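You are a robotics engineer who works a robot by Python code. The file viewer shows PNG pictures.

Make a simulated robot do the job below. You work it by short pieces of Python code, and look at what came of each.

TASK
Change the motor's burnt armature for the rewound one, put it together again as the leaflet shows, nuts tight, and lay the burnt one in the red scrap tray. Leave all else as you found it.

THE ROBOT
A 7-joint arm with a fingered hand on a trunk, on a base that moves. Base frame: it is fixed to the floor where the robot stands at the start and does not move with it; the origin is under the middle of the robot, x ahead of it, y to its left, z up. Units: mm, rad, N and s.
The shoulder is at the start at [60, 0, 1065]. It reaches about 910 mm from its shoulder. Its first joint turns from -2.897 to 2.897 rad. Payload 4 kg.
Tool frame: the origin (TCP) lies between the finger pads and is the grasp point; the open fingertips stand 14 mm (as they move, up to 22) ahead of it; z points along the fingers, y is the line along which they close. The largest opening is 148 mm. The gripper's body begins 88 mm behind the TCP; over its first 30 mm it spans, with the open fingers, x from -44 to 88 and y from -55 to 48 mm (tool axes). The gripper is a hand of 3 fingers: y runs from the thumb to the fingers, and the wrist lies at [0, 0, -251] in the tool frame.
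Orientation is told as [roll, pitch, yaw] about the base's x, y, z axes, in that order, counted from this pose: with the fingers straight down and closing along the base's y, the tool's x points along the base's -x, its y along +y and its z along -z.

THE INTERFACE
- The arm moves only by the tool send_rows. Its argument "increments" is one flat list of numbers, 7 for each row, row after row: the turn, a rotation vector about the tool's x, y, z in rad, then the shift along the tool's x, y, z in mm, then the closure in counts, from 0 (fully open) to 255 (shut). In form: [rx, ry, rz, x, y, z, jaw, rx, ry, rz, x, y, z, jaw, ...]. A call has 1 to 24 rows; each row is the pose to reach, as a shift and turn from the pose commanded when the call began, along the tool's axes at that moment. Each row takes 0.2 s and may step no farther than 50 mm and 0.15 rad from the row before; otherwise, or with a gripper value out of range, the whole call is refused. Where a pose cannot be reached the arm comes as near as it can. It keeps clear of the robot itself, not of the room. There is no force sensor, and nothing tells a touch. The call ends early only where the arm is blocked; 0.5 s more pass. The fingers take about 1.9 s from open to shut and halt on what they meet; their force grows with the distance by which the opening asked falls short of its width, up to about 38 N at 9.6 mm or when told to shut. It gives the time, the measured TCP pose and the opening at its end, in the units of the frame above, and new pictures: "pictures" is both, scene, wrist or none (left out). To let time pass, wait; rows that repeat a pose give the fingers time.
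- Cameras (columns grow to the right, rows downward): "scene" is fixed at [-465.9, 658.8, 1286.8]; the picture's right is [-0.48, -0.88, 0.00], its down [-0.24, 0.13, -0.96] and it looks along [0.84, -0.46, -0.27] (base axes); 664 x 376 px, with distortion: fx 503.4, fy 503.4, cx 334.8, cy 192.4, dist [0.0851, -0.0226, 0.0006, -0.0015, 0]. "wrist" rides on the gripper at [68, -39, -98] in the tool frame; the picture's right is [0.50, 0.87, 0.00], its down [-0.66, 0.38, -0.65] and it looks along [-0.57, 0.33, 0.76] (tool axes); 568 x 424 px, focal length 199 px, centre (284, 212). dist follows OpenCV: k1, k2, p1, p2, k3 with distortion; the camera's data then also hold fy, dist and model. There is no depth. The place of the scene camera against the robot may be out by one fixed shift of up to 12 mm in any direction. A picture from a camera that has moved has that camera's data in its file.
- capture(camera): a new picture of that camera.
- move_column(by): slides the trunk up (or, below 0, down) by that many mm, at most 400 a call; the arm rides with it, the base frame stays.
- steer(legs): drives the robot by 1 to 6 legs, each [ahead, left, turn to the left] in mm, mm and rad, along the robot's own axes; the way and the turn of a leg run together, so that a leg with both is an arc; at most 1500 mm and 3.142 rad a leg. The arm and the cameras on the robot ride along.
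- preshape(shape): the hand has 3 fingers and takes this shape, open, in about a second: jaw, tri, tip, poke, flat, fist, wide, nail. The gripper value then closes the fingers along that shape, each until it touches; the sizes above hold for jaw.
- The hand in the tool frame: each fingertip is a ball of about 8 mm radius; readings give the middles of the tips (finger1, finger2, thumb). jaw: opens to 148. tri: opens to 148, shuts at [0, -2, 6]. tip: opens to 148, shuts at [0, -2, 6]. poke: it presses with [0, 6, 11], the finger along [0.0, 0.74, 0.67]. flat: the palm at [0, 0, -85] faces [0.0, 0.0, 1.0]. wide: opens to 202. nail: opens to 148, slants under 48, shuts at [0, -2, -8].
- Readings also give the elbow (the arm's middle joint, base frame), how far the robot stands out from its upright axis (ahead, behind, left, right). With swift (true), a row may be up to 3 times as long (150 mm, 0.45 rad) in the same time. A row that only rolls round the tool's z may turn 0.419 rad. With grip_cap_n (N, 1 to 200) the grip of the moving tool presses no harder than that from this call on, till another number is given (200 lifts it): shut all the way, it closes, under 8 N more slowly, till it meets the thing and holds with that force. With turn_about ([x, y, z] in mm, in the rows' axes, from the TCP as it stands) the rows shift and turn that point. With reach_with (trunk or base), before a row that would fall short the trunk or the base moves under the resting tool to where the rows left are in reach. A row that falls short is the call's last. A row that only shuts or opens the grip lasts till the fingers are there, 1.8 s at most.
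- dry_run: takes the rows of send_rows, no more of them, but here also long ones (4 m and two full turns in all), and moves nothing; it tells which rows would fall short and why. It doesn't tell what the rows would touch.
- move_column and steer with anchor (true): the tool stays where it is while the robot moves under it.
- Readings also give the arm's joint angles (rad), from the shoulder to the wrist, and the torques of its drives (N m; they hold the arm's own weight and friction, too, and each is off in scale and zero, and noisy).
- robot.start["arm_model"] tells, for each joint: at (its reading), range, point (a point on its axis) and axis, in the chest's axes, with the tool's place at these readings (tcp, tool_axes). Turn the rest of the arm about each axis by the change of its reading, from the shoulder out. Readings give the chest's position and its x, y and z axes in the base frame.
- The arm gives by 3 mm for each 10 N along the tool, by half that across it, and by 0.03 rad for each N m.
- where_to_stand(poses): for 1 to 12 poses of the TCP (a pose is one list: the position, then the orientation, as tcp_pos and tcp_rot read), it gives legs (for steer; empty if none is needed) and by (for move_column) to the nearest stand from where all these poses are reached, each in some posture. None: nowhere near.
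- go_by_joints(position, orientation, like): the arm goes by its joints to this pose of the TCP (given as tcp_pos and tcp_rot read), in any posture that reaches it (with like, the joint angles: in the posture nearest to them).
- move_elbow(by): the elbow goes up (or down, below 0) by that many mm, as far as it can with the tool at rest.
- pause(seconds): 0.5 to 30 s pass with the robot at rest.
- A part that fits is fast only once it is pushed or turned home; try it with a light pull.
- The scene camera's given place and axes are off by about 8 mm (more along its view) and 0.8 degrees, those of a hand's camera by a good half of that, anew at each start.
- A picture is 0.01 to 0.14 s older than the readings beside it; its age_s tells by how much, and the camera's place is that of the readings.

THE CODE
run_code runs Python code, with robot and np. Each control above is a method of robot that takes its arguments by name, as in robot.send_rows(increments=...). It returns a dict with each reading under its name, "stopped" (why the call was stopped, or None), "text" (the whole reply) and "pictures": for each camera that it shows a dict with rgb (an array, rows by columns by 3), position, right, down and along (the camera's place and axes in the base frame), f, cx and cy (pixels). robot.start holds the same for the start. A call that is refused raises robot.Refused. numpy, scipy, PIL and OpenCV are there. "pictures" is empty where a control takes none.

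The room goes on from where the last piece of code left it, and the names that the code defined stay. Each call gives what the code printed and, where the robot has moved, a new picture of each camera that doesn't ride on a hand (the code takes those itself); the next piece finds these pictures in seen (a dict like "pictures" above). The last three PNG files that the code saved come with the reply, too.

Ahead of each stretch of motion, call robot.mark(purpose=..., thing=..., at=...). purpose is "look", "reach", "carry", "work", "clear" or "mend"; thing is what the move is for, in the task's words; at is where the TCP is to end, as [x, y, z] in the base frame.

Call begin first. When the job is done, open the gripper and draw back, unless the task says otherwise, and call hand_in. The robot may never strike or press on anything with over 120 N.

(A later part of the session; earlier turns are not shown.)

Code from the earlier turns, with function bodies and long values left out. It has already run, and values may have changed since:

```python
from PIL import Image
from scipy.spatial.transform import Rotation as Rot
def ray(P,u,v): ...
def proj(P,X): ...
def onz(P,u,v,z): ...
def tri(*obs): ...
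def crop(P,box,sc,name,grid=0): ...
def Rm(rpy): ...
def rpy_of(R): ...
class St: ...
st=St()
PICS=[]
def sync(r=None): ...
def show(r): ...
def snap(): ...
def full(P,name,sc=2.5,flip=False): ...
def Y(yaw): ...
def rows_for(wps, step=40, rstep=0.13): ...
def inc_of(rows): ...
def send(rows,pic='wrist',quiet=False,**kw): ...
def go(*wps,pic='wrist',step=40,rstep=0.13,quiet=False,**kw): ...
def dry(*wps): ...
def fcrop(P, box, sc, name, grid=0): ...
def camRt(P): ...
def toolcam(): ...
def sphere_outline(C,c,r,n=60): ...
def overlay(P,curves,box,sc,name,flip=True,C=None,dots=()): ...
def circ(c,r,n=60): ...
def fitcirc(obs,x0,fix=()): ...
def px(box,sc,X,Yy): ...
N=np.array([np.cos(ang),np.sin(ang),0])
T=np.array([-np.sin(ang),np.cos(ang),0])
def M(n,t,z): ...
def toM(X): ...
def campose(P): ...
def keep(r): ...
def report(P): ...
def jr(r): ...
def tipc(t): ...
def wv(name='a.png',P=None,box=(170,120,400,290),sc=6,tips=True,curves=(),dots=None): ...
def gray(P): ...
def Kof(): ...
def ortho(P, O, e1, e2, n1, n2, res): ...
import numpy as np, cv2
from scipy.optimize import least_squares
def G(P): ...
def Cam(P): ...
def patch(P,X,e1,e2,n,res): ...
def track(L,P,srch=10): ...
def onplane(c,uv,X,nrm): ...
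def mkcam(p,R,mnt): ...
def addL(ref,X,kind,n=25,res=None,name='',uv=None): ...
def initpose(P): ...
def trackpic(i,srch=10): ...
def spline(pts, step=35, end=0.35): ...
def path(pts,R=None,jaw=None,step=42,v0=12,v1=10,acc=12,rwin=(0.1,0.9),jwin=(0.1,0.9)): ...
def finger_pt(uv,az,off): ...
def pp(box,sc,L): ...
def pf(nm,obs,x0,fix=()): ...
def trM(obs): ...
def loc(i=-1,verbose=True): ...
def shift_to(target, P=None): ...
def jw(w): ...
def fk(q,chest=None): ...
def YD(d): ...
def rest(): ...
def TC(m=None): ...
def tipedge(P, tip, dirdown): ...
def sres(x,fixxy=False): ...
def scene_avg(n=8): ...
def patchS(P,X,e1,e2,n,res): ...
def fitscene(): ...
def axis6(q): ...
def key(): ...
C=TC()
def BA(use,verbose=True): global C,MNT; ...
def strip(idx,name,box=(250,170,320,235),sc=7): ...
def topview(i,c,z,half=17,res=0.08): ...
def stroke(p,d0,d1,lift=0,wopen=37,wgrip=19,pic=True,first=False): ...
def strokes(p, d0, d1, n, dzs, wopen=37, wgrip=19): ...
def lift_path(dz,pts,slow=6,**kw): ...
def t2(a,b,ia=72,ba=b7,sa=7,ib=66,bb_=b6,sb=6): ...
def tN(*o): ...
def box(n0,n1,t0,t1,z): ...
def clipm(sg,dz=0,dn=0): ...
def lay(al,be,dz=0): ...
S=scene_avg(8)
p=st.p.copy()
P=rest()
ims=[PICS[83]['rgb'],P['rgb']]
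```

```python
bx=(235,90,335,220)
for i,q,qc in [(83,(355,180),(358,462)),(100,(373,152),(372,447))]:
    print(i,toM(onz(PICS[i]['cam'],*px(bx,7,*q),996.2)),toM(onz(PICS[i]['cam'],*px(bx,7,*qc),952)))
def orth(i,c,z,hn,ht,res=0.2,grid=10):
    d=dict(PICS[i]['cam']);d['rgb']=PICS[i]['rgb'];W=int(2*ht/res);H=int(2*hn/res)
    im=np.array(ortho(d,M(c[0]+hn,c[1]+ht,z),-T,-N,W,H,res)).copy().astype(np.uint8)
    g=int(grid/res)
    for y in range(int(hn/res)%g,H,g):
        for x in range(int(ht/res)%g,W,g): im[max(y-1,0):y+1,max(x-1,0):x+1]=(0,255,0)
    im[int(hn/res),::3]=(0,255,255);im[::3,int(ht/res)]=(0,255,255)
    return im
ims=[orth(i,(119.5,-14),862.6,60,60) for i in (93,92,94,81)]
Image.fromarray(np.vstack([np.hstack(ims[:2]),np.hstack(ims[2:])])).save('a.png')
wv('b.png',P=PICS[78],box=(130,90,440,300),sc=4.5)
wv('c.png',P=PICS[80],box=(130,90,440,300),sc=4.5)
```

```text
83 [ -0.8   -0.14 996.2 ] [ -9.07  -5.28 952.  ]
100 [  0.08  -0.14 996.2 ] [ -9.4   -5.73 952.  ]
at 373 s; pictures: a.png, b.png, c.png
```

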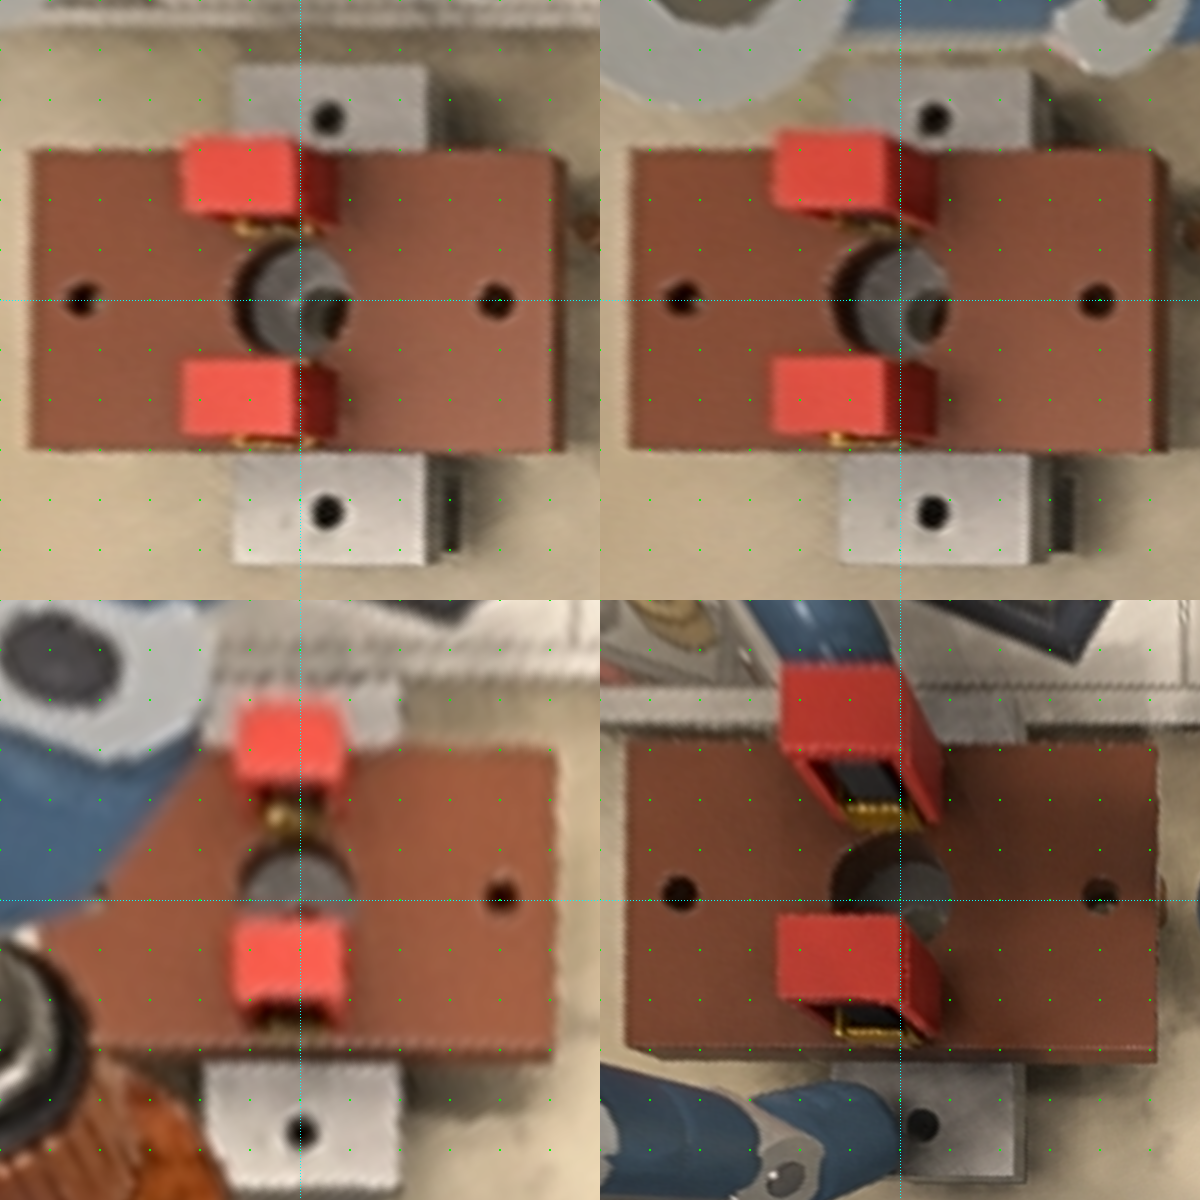

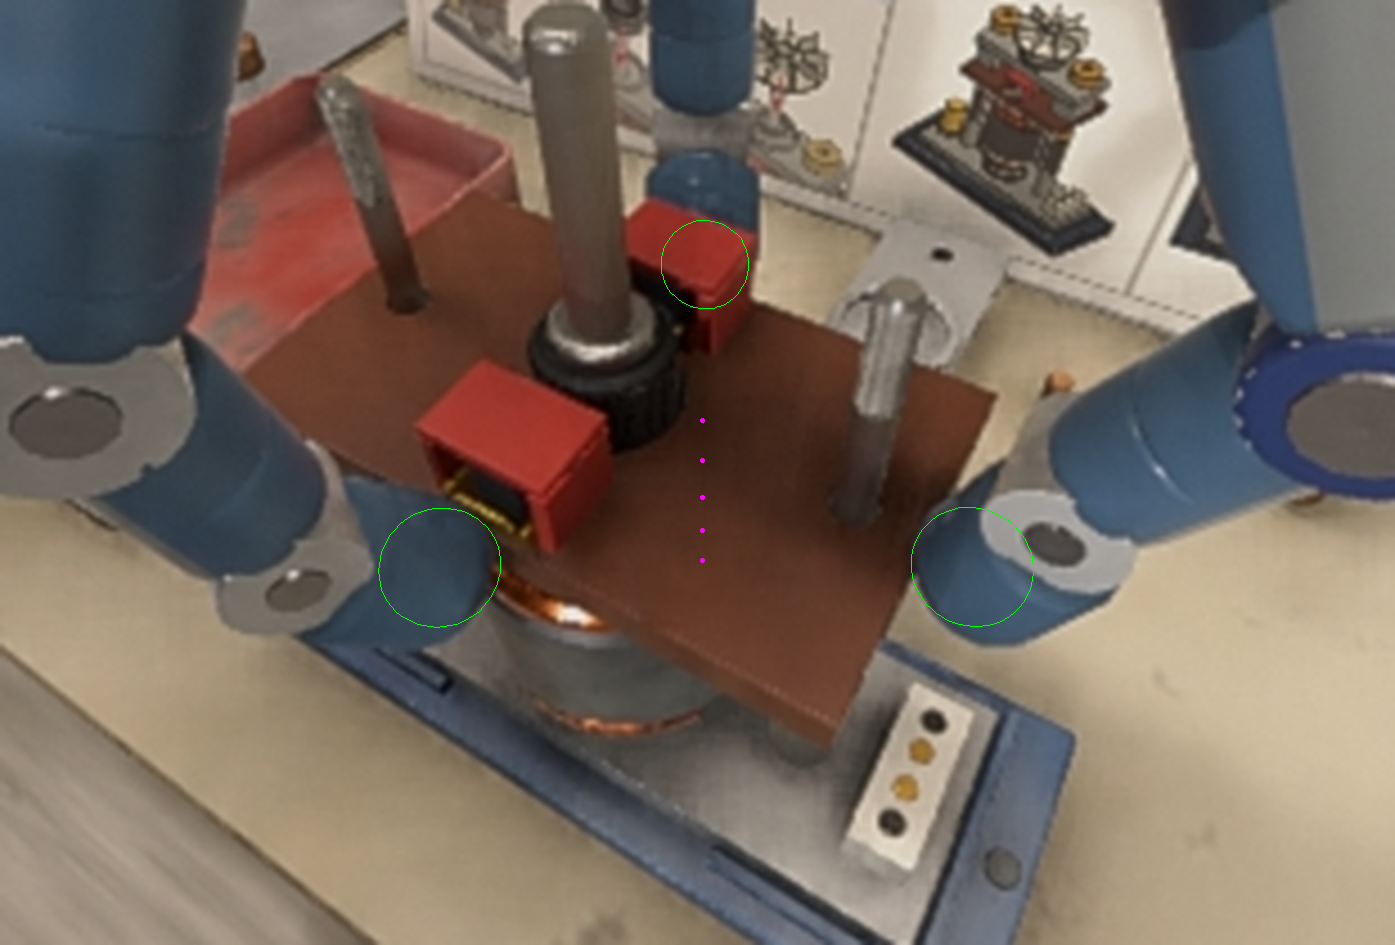

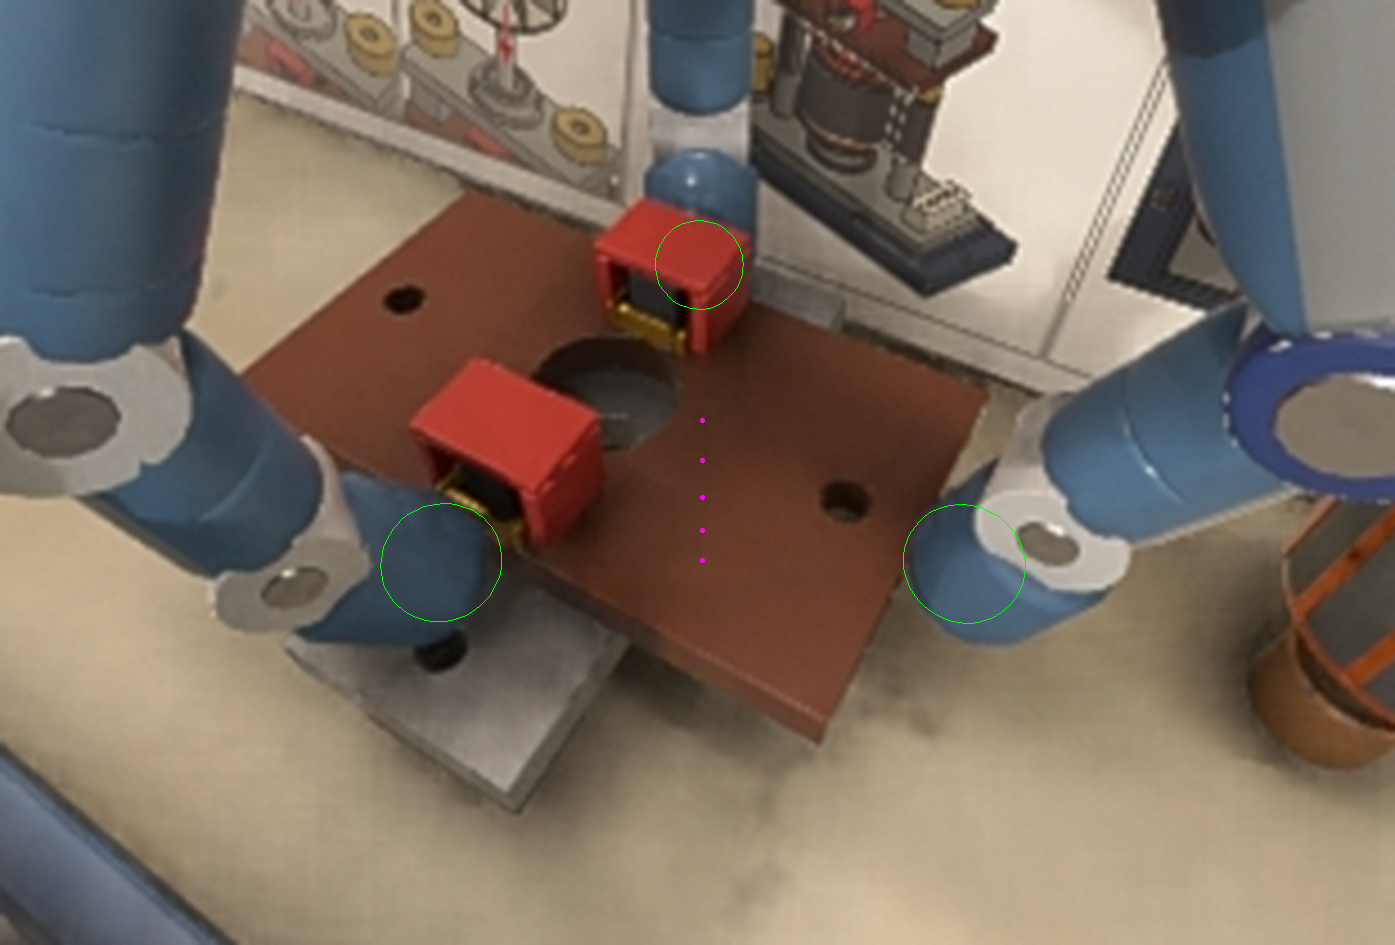

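```python
def unorth(i,c,z,hn,ht,X,Yy,res=0.2):
    W=M(c[0]+hn-Yy*res,c[1]+ht-X*res,z);return (PICS[i]['cam'],*proj(PICS[i]['cam'],W))
c0=(119.5,-14)
for nm,obs in [('L',[(93,82,299),(92,82,299),(81,80,293)]),('R',[(93,497,301),(92,497,301),(94,502,297),(81,501,293)]),('bridge near hole',[(93,327,512),(92,332,512),(94,301,533),(81,323,525)])]:
    X,e=tri(*[unorth(i,c0,862.6,60,60,x,y) for i,x,y in obs]);print(nm,toM(X),e)
b45=(130,90,440,300)
# plate holes in the tool frame while held (pic 80) 
def held(i,qL,qR,zt):
    out=[]
    for q in (qL,qR):
        o,d=ray(C,*px(b45,4.5,*q));out.append(o+d*(zt-o[2])/d[2])
    return out
for zt in (0,1.6,3,4.5):
    a,b=held(80,(403,299),(845,501),zt);print(zt,a.round(1),b.round(1),np.linalg.norm(a-b).round(2))
a=[orth(i,(0,0),937.5,60,60) for i in (78,77)]
Image.fromarray(np.hstack(a)).save('a.png')
```

```text
L [119.26  27.7  864.85] [0.1, 0.2, 0.1]
R [118.91 -54.51 864.89] [0.0, 0.2, 0.2, 0.3]
bridge near hole [ 77.27 -13.41 852.67] [0.1, 0.0, 0.1, 0.2]
0 [ 2.3 56.3  0. ] [  2.6 -24.1   0. ] 80.39
1.6 [ 1.1 57.9  1.6] [  1.5 -23.8   1.6] 81.65
3 [ 0.2 59.2  3. ] [  0.6 -23.5   3. ] 82.75
4.5 [-0.9 60.6  4.5] [ -0.4 -23.3   4.5] 83.93
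at 373 s; pictures: a.png
```

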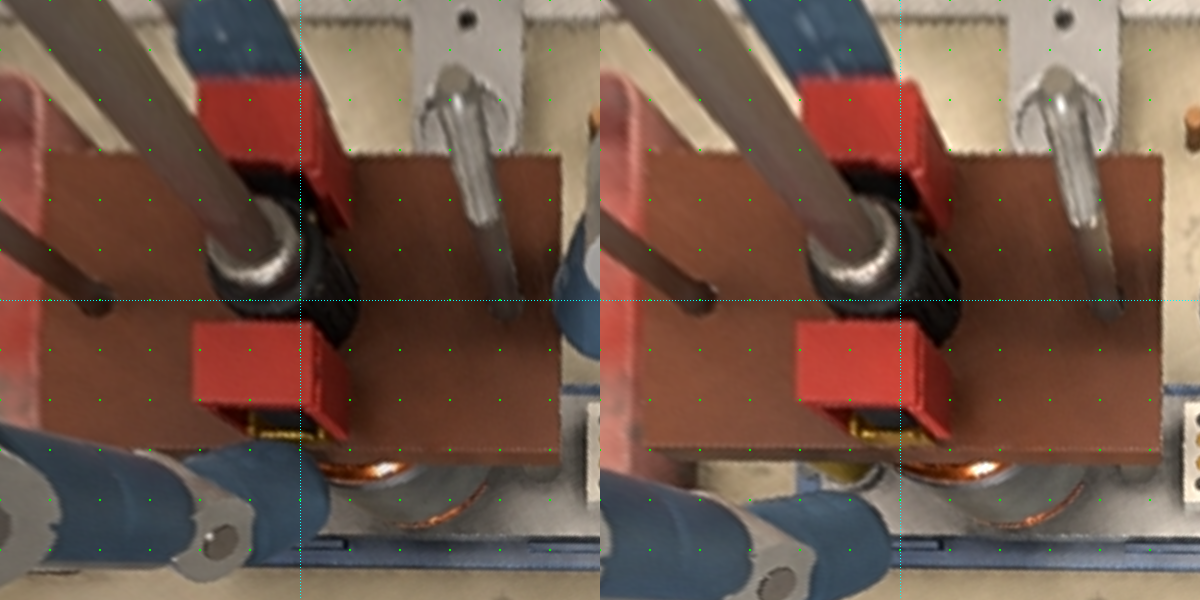

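```python
tg=M(120.3,-29.7,867.4)
robot.mark(purpose='reach',thing='brush plate',at=list(map(float,tg)))
off=M(0,0,0)-M(0.8,0.6,0.8)
rows=lift_path(11,[M(55,-12,1020),M(112,-27,965),M(120.3,-29.7,905)+off,M(120.3,-29.7,884)+off],slow=11,jaw=jw(88),step=40,v0=12,v1=8,acc=8,jwin=(0.2,0.8))
r=send(rows,pic=None)
P=rest();loc();wv('a.png',box=b45,sc=4.5)
Image.fromarray(orth(-1,(119.1,-13.4),865,60,60,res=0.15)).save('b.png')
```

```text
t 375.4 pos [746.4, 190.1, 883.3] rot [0.002, -0.001, 0.429] w 88.5 stop None
  tips [[45.0, 24.8, 6.5], [-44.4, 26.0, 6.0], [-0.3, -51.5, 5.6]] q [-0.429, 0.77, -0.126, 1.389, 0.106, 0.99, -1.719]
  tq [0.15, -20.62, -0.36, -5.0, -0.02, -0.07, 0.0] chest [170.9, 0.9, 1065.5]
  cmd [745.41 186.99 883.2 ] [0.   0.   0.43] err [0.99 3.11 0.1 ]
  pic 101
  loc 101 n 9 M [121.06 -28.59 884.09] rpy [  2.1  -0.6 429.7] fk- [-0.42 -0.86 -0.48] | act-cmd [1.56 1.71 0.89]
at 375 s; pictures: scene, a.png, b.png
```

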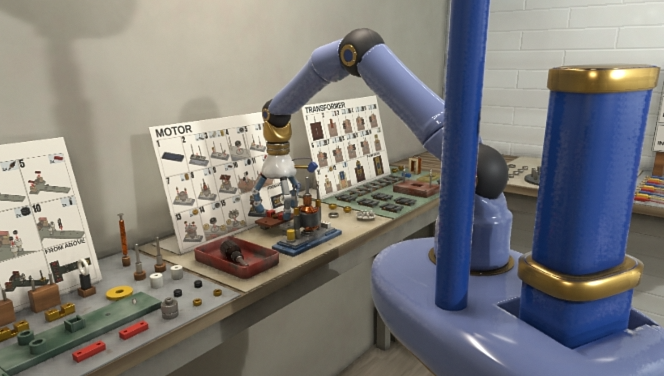

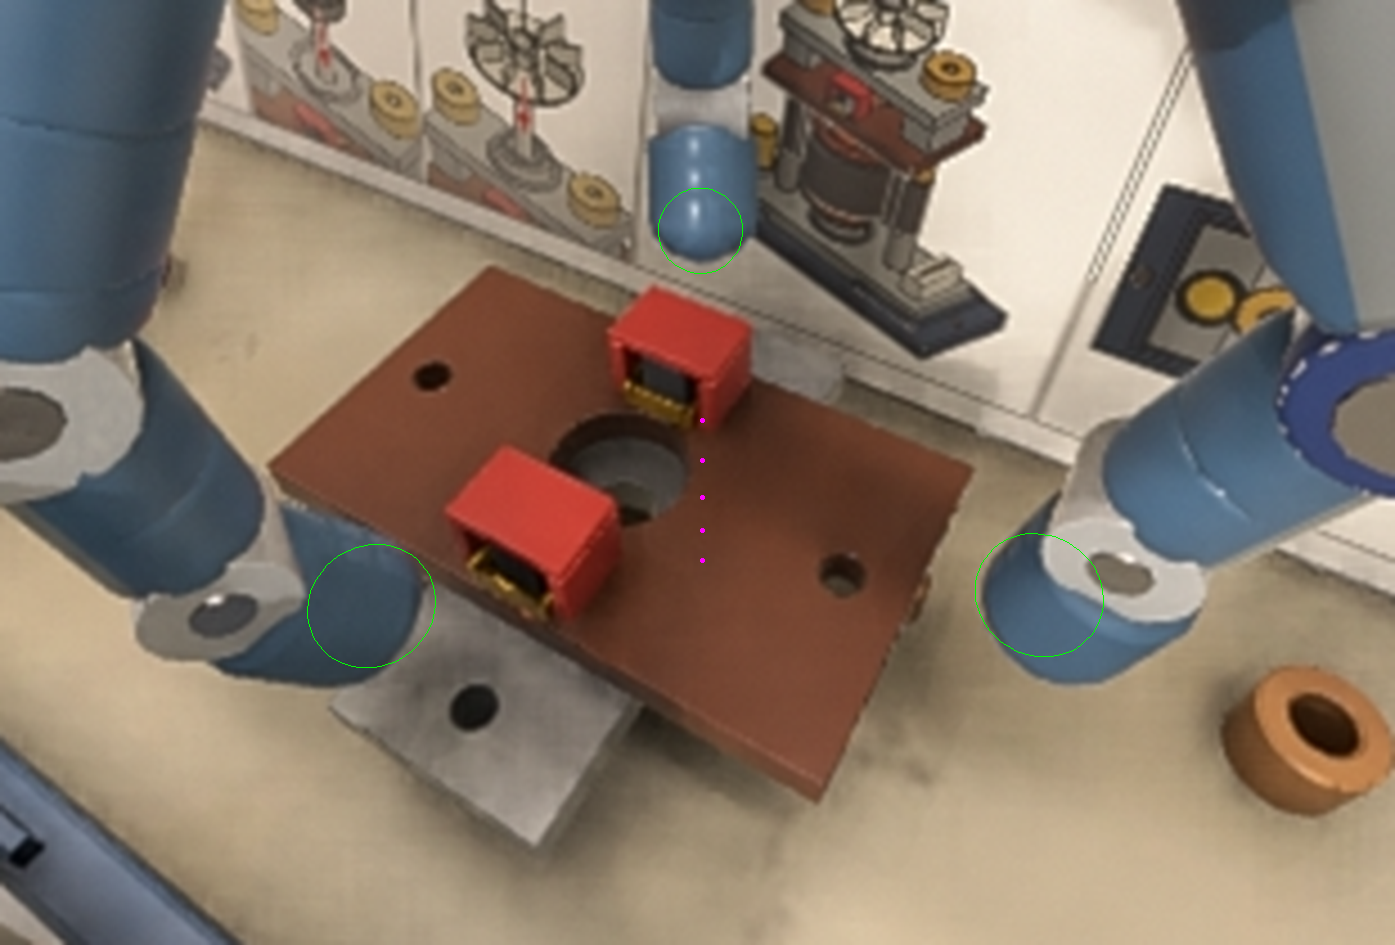

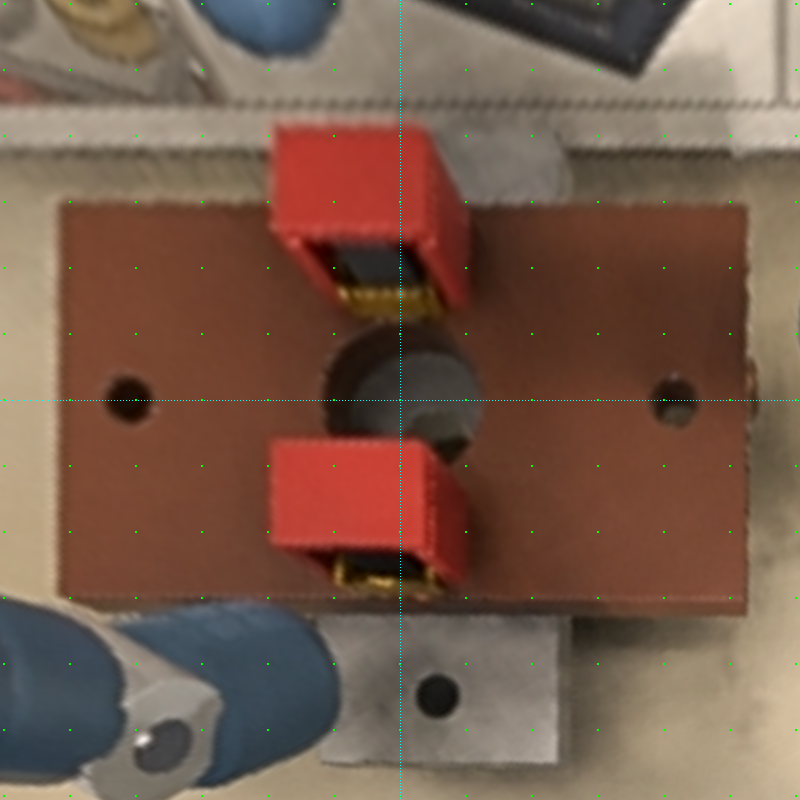

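```python
tg=M(120.1,-30.1,867.0)
p=shift_to(tg)
r=go((p,None,jw(82),9),pic=None)
P=rest();loc()
r=go((None,None,jw(66)),(None,None,None),(None,None,None),(None,None,None),pic=None,grip_cap_n=8)
P=rest();loc();wv('a.png',box=b45,sc=4.5)
```

```text
t 376.3 pos [746.2, 187.1, 864.8] rot [0.002, -0.001, 0.429] w 80.4 stop None
  tips [[42.0, 23.8, 5.4], [-41.5, 23.2, 5.4], [0.0, -48.6, 6.3]] q [-0.422, 0.794, -0.12, 1.405, 0.108, 0.949, -1.723]
  tq [0.26, -20.58, -0.19, -4.87, -0.01, -0.06, 0.01] chest [170.9, 0.9, 1065.5]
  cmd [745.16 185.22 866.11] [0.   0.   0.43] err [ 1.04  1.88 -1.31]
  pic 102
  loc 102 n 5 M [119.25 -30.9  866.08] rpy [  1.9  -0.6 427.8] fk- [ 0.46 -0.18 -0.36] | act-cmd [ 0.71  0.91 -0.02]
t 378.0 pos [746.4, 187.3, 865.3] rot [0.002, -0.001, 0.429] w 67.0 stop None
  tips [[36.4, 20.7, 5.9], [-37.0, 21.3, 6.1], [-0.5, -40.8, 6.1]] q [-0.422, 0.792, -0.12, 1.405, 0.106, 0.949, -1.723]
  tq [0.04, -20.34, -0.36, -4.9, 0.0, 0.0, 0.01] chest [170.9, 1.0, 1065.5]
  cmd [745.16 185.22 866.11] [0.   0.   0.43] err [ 1.24  2.08 -0.81]
  pic 103
  loc 103 n 5 M [119.52 -31.01 866.63] rpy [  1.1  -1.5 428.2] fk- [ 0.52 -0.48  0.18] | act-cmd [0.98 0.8  0.53]
at 378 s; pictures: scene, a.png
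```

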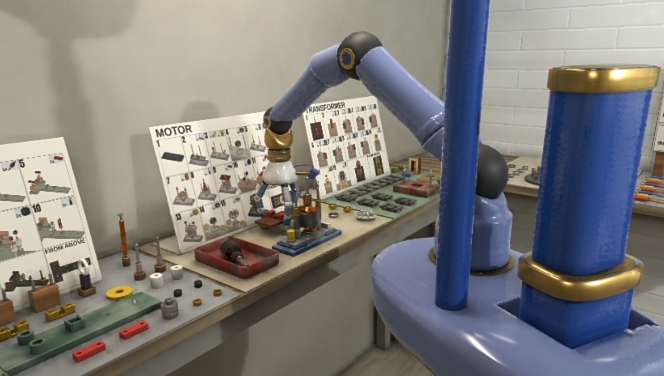

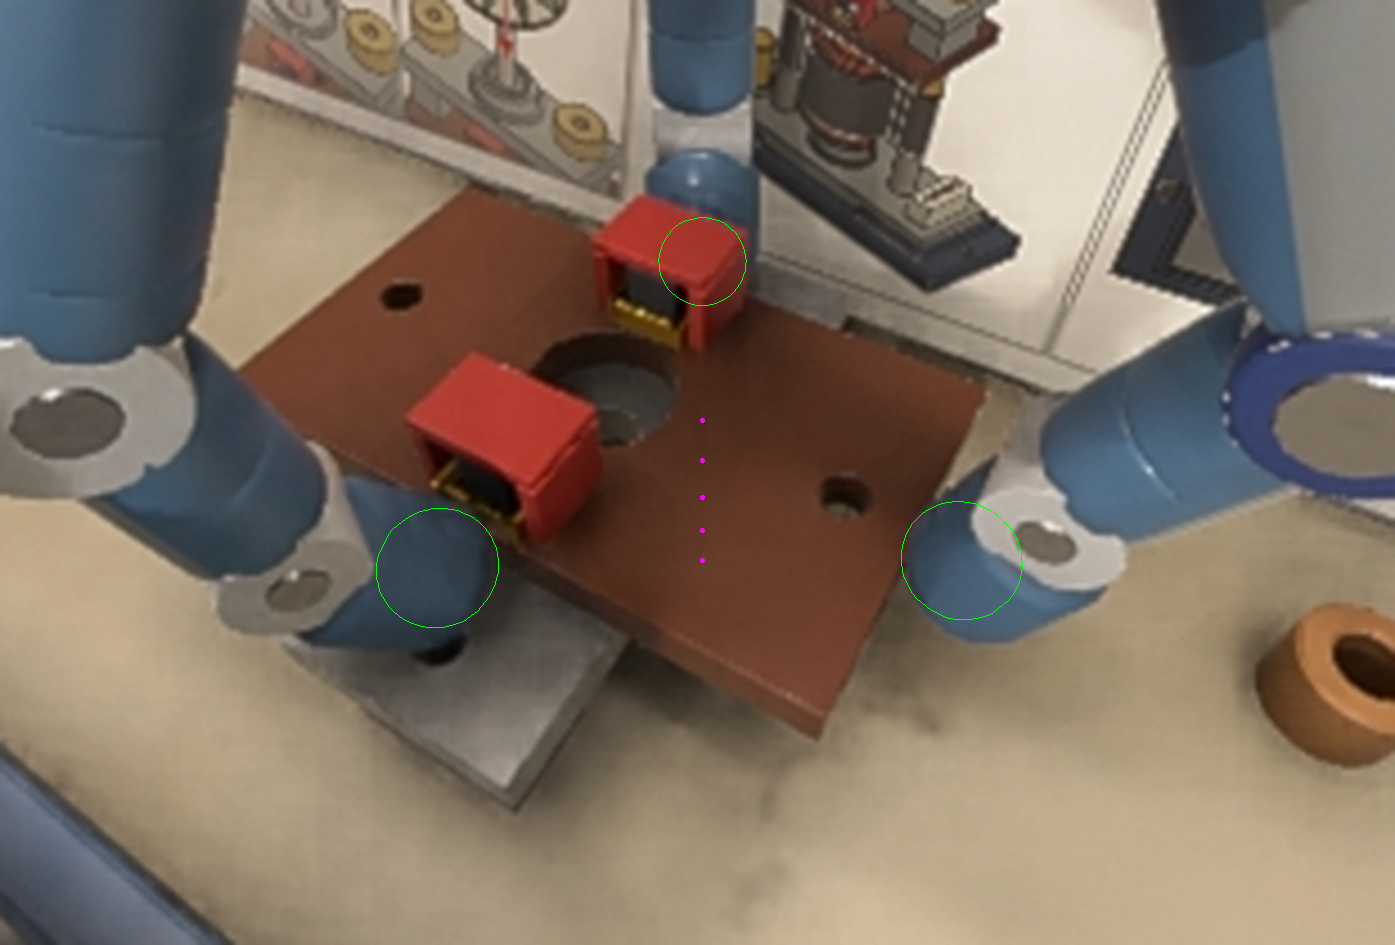

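```python
robot.mark(purpose='carry',thing='brush plate',at=list(map(float,M(1.2,-16.8,939))))
off=M(0,0,0)-M(1.2,1.0,0.5)
hx=M(1.0,-17.0,0)+off
rows=lift_path(10,[M(118,-30,930),M(104,-27,995),M(62,-21,1024),M(18,-17.5,1023),hx+[0,0,1013],hx+[0,0,994]],slow=5,step=35,v0=8,v1=5,acc=5)
for p_,R_,j_ in rows: print(toM(p_).round(0),end='')
r=send(rows,pic=None)
P=rest();loc();wv('a.png',box=b45,sc=4.5)
```

```text
[119. -32. 871.][119. -32. 876.][118. -31. 886.][118. -31. 901.][117. -30. 921.][114. -29. 946.][108. -28. 974.][  91.  -25. 1003.][  64.  -22. 1019.][  38.  -19. 1023.][  17.  -18. 1021.][   3.  -18. 1012.][  -0.  -18. 1001.][ -0. -18. 994.]t 381.3 pos [632.0, 150.2, 995.2] rot [0.002, -0.001, 0.429] w 66.0 stop None
  tips [[36.4, 20.7, 5.9], [-36.8, 20.7, 6.3], [-0.1, -39.6, 6.0]] q [-0.473, 0.293, -0.14, 1.81, 0.049, 1.04, -1.684]
  tq [0.33, -13.53, -0.14, -5.58, -0.02, 0.05, 0.0] chest [170.8, 0.9, 1065.8]
  cmd [631.52 148.15 993.5 ] [0.   0.   0.43] err [0.48 2.05 1.7 ]
  pic 104
  loc 104 n 17 M [  0.93 -16.21 994.46] rpy [  1.4  -1.4 429. ] fk- [ 0.35 -0.42  0.44] | act-cmd [1.13 1.79 0.96]
at 381 s; pictures: scene, a.png
```

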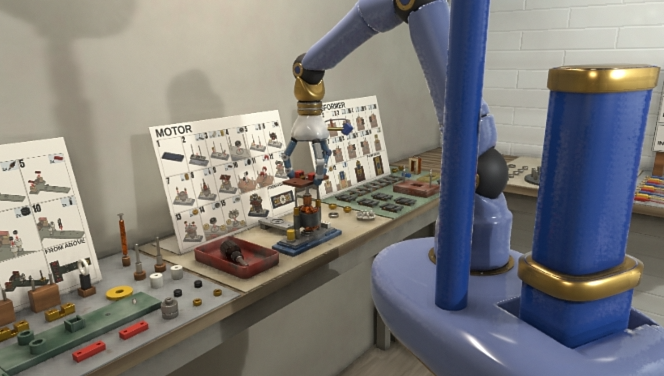

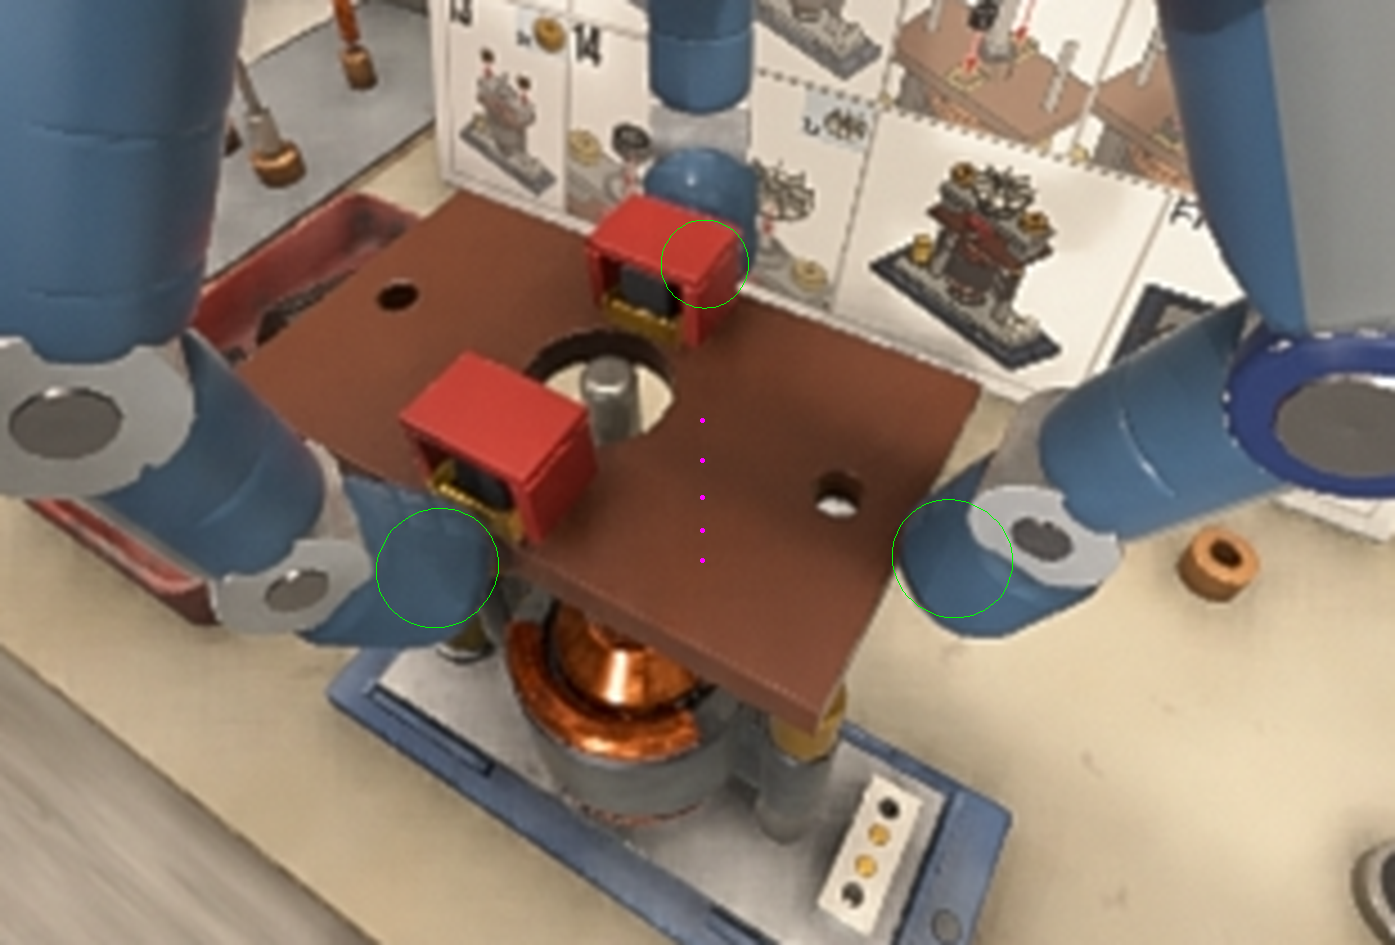

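```python
from scipy.ndimage import map_coordinates,gaussian_filter
def seg(a,b,n): 
    a=np.array(a,float);b=np.array(b,float);f=np.linspace(0.06,0.94,n)[:,None];return a+(b-a)*f,np.tile((b-a)/np.linalg.norm(b-a),(n,1))
def arc(c,r,a0,a1,n):
    th=np.radians(np.linspace(a0,a1,n));return np.array(c,float)+r*np.c_[np.cos(th),np.sin(th),0*th],np.c_[-np.sin(th),np.cos(th),0*th]
BM=np.c_[N,T,[0,0,1.]]
def objW(x,X): return M(*x[:3])+(BM@Rot.from_rotvec(x[3:]).as_matrix()@np.atleast_2d(X).T).T
def edgefit(P,parts,x0,rng=(2.5,1.5,1.2),prior=(5,5,3,0.03,0.03,0.05),name=None,box=b45,sc=4.5,cam=None):
    cam=cam or P['cam'];X=np.vstack([p[0] for p in parts]);D=np.vstack([p[1] for p in parts]);x=np.array(x0,float)
    im=gaussian_filter(np.sqrt(P['rgb'].astype(float)+5),(0.4,0.4,0))
    for rg in rng:
        u=proj(cam,objW(x,X));d=proj(cam,objW(x,X+0.1*D))-u;d/=np.linalg.norm(d,axis=1,keepdims=True);nn=np.c_[-d[:,1],d[:,0]]
        s=np.arange(-rg-0.5,rg+0.51,0.1);pts=u[:,None,:]+s[None,:,None]*nn[:,None,:]
        v=np.stack([np.mean([map_coordinates(im[...,c],[pts[...,1]+k*d[:,None,1],pts[...,0]+k*d[:,None,0]],order=3,prefilter=True) for k in (-0.7,0,0.7)],0) for c in range(3)],-1)
        g=np.linalg.norm(v[:,10:]-v[:,:-10],axis=2);k=g.argmax(1);ok=(k>0)&(k<g.shape[1]-1)&(g.max(1)>0.25);e=u+s[5:-5][k][:,None]*nn
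        def res(y): return np.r_[(((proj(cam,objW(y,X))-e)*nn).sum(1))[ok]/0.3,(y-x0)/np.array(prior)]
        o=least_squares(res,x,loss='soft_l1',x_scale=np.array([1,1,1,.01,.01,.01]));x=o.x
    cov=np.linalg.inv(o.jac.T@o.jac)
    print('  pose',x[:3].round(2),'rot deg',np.degrees(x[3:]).round(2),'n',ok.sum(),'rms',(np.std(o.fun[:-6])*0.3).round(2),'sd',np.sqrt(np.diag(cov))[:3].round(2),np.degrees(np.sqrt(np.diag(cov))[3:]).round(2))
    if name: overlay(P,[objW(x,p[0]) for p in parts],box,sc,name,C=cam)
    return x
a_,b_=29.8,51.7
def rect(n0,n1,t0,t1,z,k=6): return [seg((n0,t0,z),(n1,t0,z),k),seg((n1,t0,z),(n1,t1,z),k),seg((n1,t1,z),(n0,t1,z),k),seg((n0,t1,z),(n0,t0,z),k)]
PLM=[seg((a_,b_,0),(a_,22,0),10),seg((a_,-14,0),(a_,-b_,0),12),seg((a_,b_,0),(-24,b_,0),14),seg((a_,-b_,0),(-a_,-b_,0),16),seg((-a_,-b_,-7.5),(-a_,-22,-7.5),8),
     arc((0,40.95,0),3.45,0,360,14),arc((0,-40.95,0),3.45,0,360,14),arc((0,0,0),11.7,-110,110,14)]+rect(13.8,27.4,-10.1,10.1,14.1)+rect(-27.4,-13.8,-10.1,10.1,14.1)
x101=edgefit(PICS[101],PLM,[119,-13.7,865,0,0,0],name='a.png')
x103=edgefit(PICS[103],PLM,[119,-13.7,865,0,0,0])
x77=edgefit(PICS[77],PLM,[0,0,937.5,0,0,0]);x78=edgefit(PICS[78],PLM,[0,0,937.5,0,0,0])
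x104=edgefit(PICS[104],PLM,[0,1.3,993.2,0,0,0],name='b.png')
print(toM(objW(x104,[0,40.95,-7.5])[0]),toM(objW(x104,[0,-40.95,-7.5])[0]))
```

```text
pose [118.57 -13.84 865.7 ] rot deg [-0.5   0.56 -0.37] n 143 rms 0.39 sd [0.1  0.08 0.14] [0.1  0.15 0.08]
  pose [118.14 -13.88 866.08] rot deg [-0.6   0.63 -0.54] n 135 rms 0.4 sd [0.1  0.07 0.11] [0.09 0.14 0.09]
  pose [ -0.53  -0.69 938.62] rot deg [ 0.64  1.17 -0.21] n 118 rms 0.42 sd [0.09 0.05 0.1 ] [0.11 0.15 0.09]
  pose [ -0.66  -0.42 938.37] rot deg [-0.1   0.95 -0.28] n 125 rms 0.38 sd [0.08 0.05 0.1 ] [0.09 0.13 0.08]
  pose [ -0.88   1.62 994.16] rot deg [-0.92  0.83 -0.27] n 134 rms 0.43 sd [0.09 0.08 0.12] [0.08 0.12 0.09]
[ -0.8   42.44 986.01] [ -1.18 -39.45 987.32]
at 381 s; pictures: a.png, b.png
```

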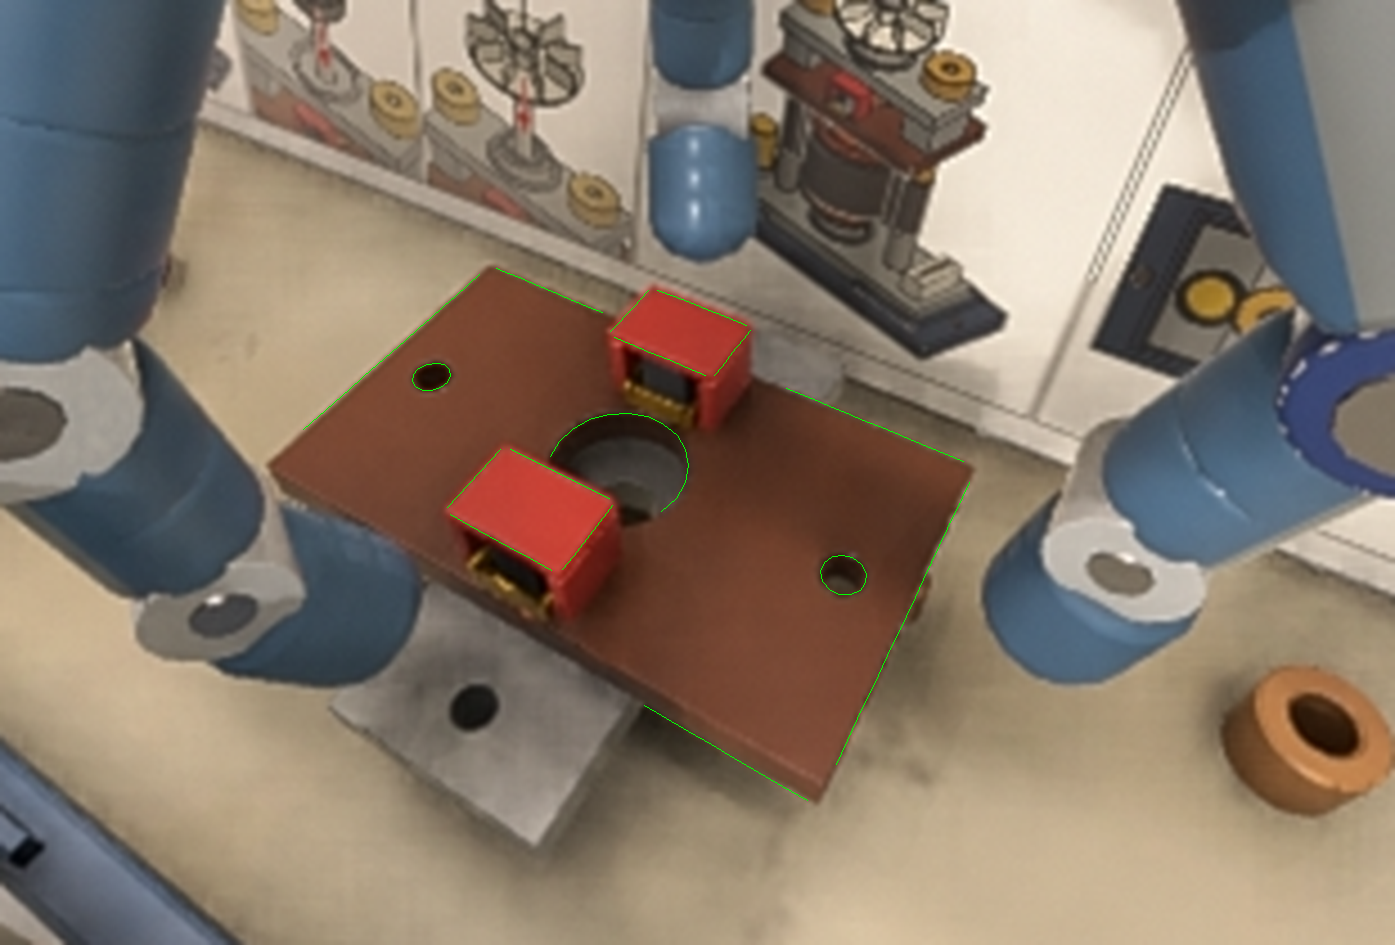

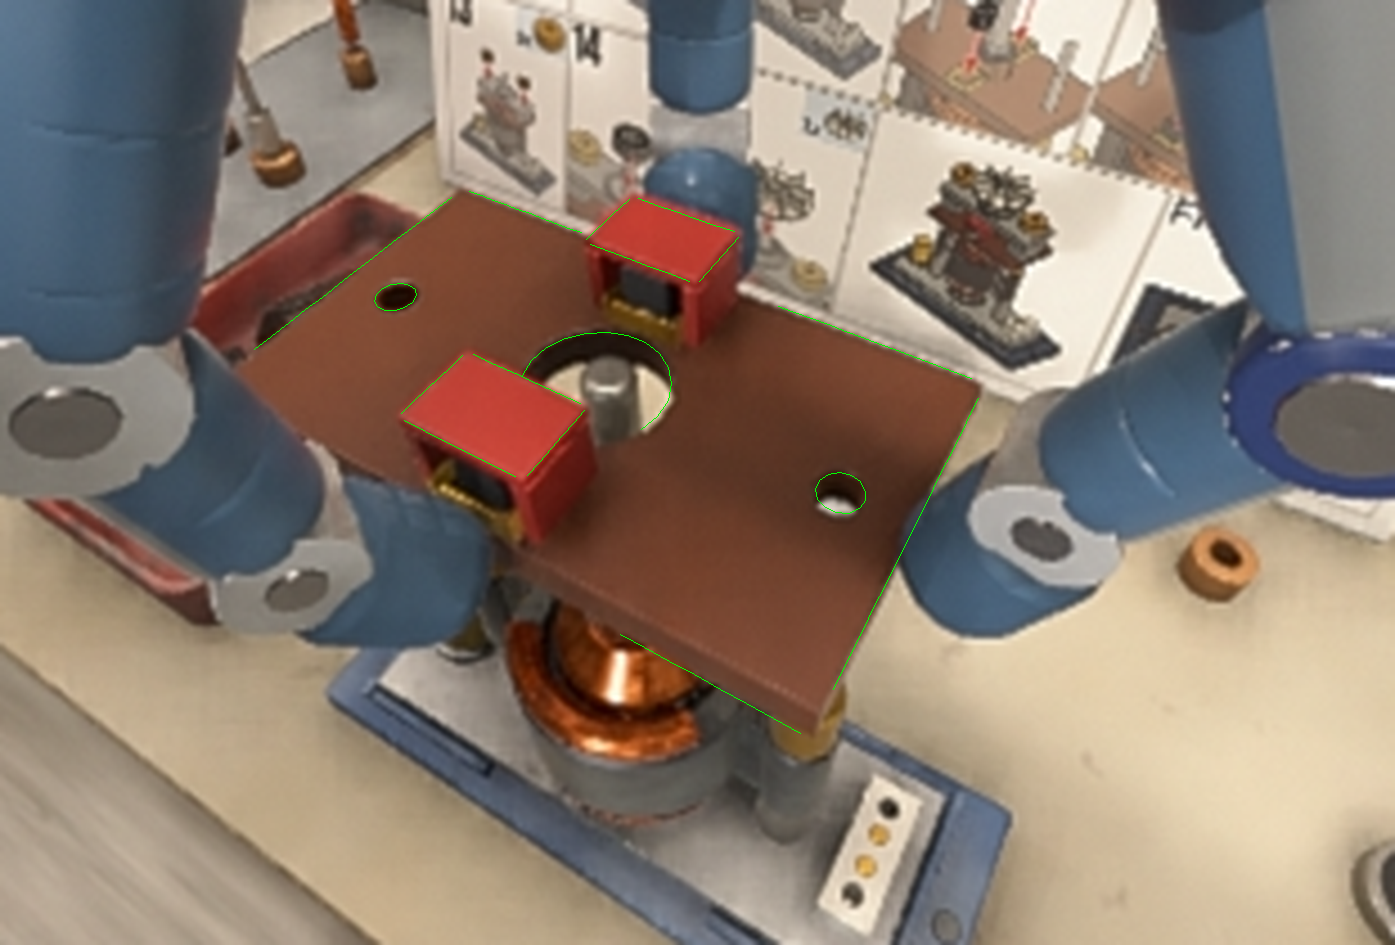

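```python
p=st.p+0.3*N-2.1*T
r=go((p+[0,0,-6],None,None,6),pic=None)
P=rest();loc();xx=edgefit(P,PLM,[-0.6,-0.5,988,0,0,0],name='a.png')
```

```text
t 382.2 pos [633.0, 148.4, 988.0] rot [0.002, -0.001, 0.429] w 66.9 stop None
  tips [[36.4, 19.9, 4.9], [-35.6, 19.8, 6.0], [-0.3, -40.0, 4.9]] q [-0.468, 0.304, -0.14, 1.817, 0.051, 1.025, -1.689]
  tq [0.05, -14.55, -0.19, -5.25, -0.02, 0.0, 0.01] chest [170.8, 0.9, 1065.8]
  cmd [632.67 146.36 987.5 ] [0.   0.   0.43] err [0.33 2.04 0.5 ]
  pic 105
  loc 105 n 19 M [  1.5  -18.17 988.57] rpy [  1.6   0.4 428.3] fk- [-0.1  -0.49 -0.43] | act-cmd [1.4  1.93 1.07]
  pose [  0.03  -0.76 988.38] rot deg [-0.81 -0.17 -0.98] n 131 rms 0.53 sd [0.11 0.09 0.14] [0.11 0.14 0.11]
at 382 s; pictures: scene, a.png
```

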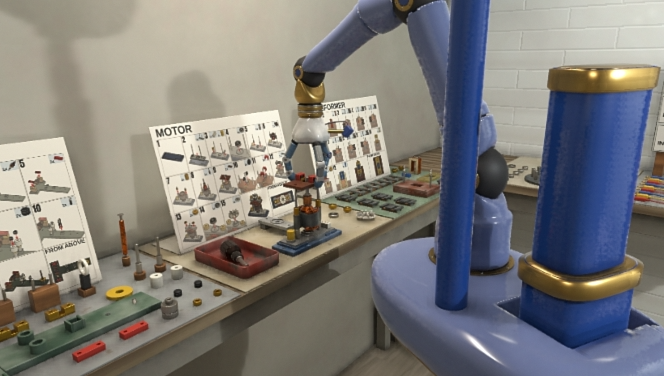

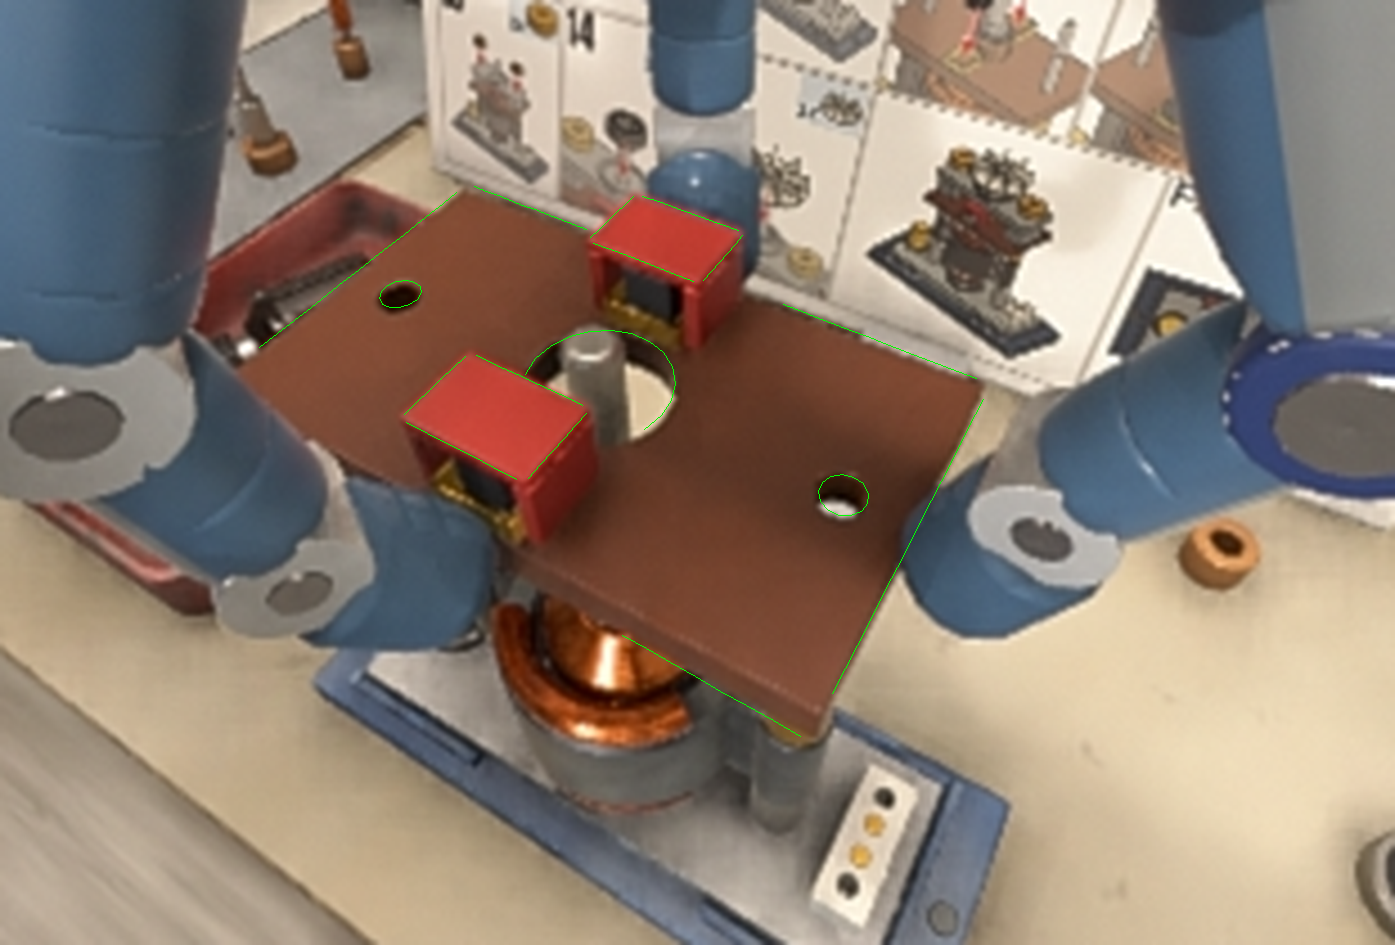

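```python
xx=edgefit(PICS[105],PLM,[-0.3,-0.4,988.2,*np.radians([-0.9,0.8,-0.27])],rng=(1.5,1.2,1.0))
P=rest();loc();xx=edgefit(P,PLM,[-0.3,-0.4,988.2,*np.radians([-0.9,0.8,-0.27])],rng=(1.5,1.2,1.0),name='a.png',box=(200,130,370,270),sc=8)
print(toM(objW(xx,[0,40.95,-7.5])[0]),toM(objW(xx,[0,-40.95,-7.5])[0]))
print(toM(objW(x78,[0,40.95,-7.5])[0]),toM(objW(x78,[0,-40.95,-7.5])[0]))
```

```text
pose [ -0.43  -0.84 988.48] rot deg [-1.    0.98 -0.24] n 123 rms 0.44 sd [0.09 0.07 0.11] [0.1  0.15 0.09]
  pic 106
  loc 106 n 19 M [  1.51 -18.17 988.57] rpy [  1.6   0.4 428.2] fk- [-0.11 -0.49 -0.43] | act-cmd [1.41 1.93 1.07]
  pose [ -0.44  -0.84 988.49] rot deg [-0.99  0.98 -0.19] n 124 rms 0.44 sd [0.09 0.06 0.11] [0.11 0.16 0.09]
[ -0.43  39.97 980.28] [ -0.7  -41.91 981.7 ]
[ -0.58  40.51 930.79] [ -0.98 -41.39 930.94]
at 382 s; pictures: a.png
```

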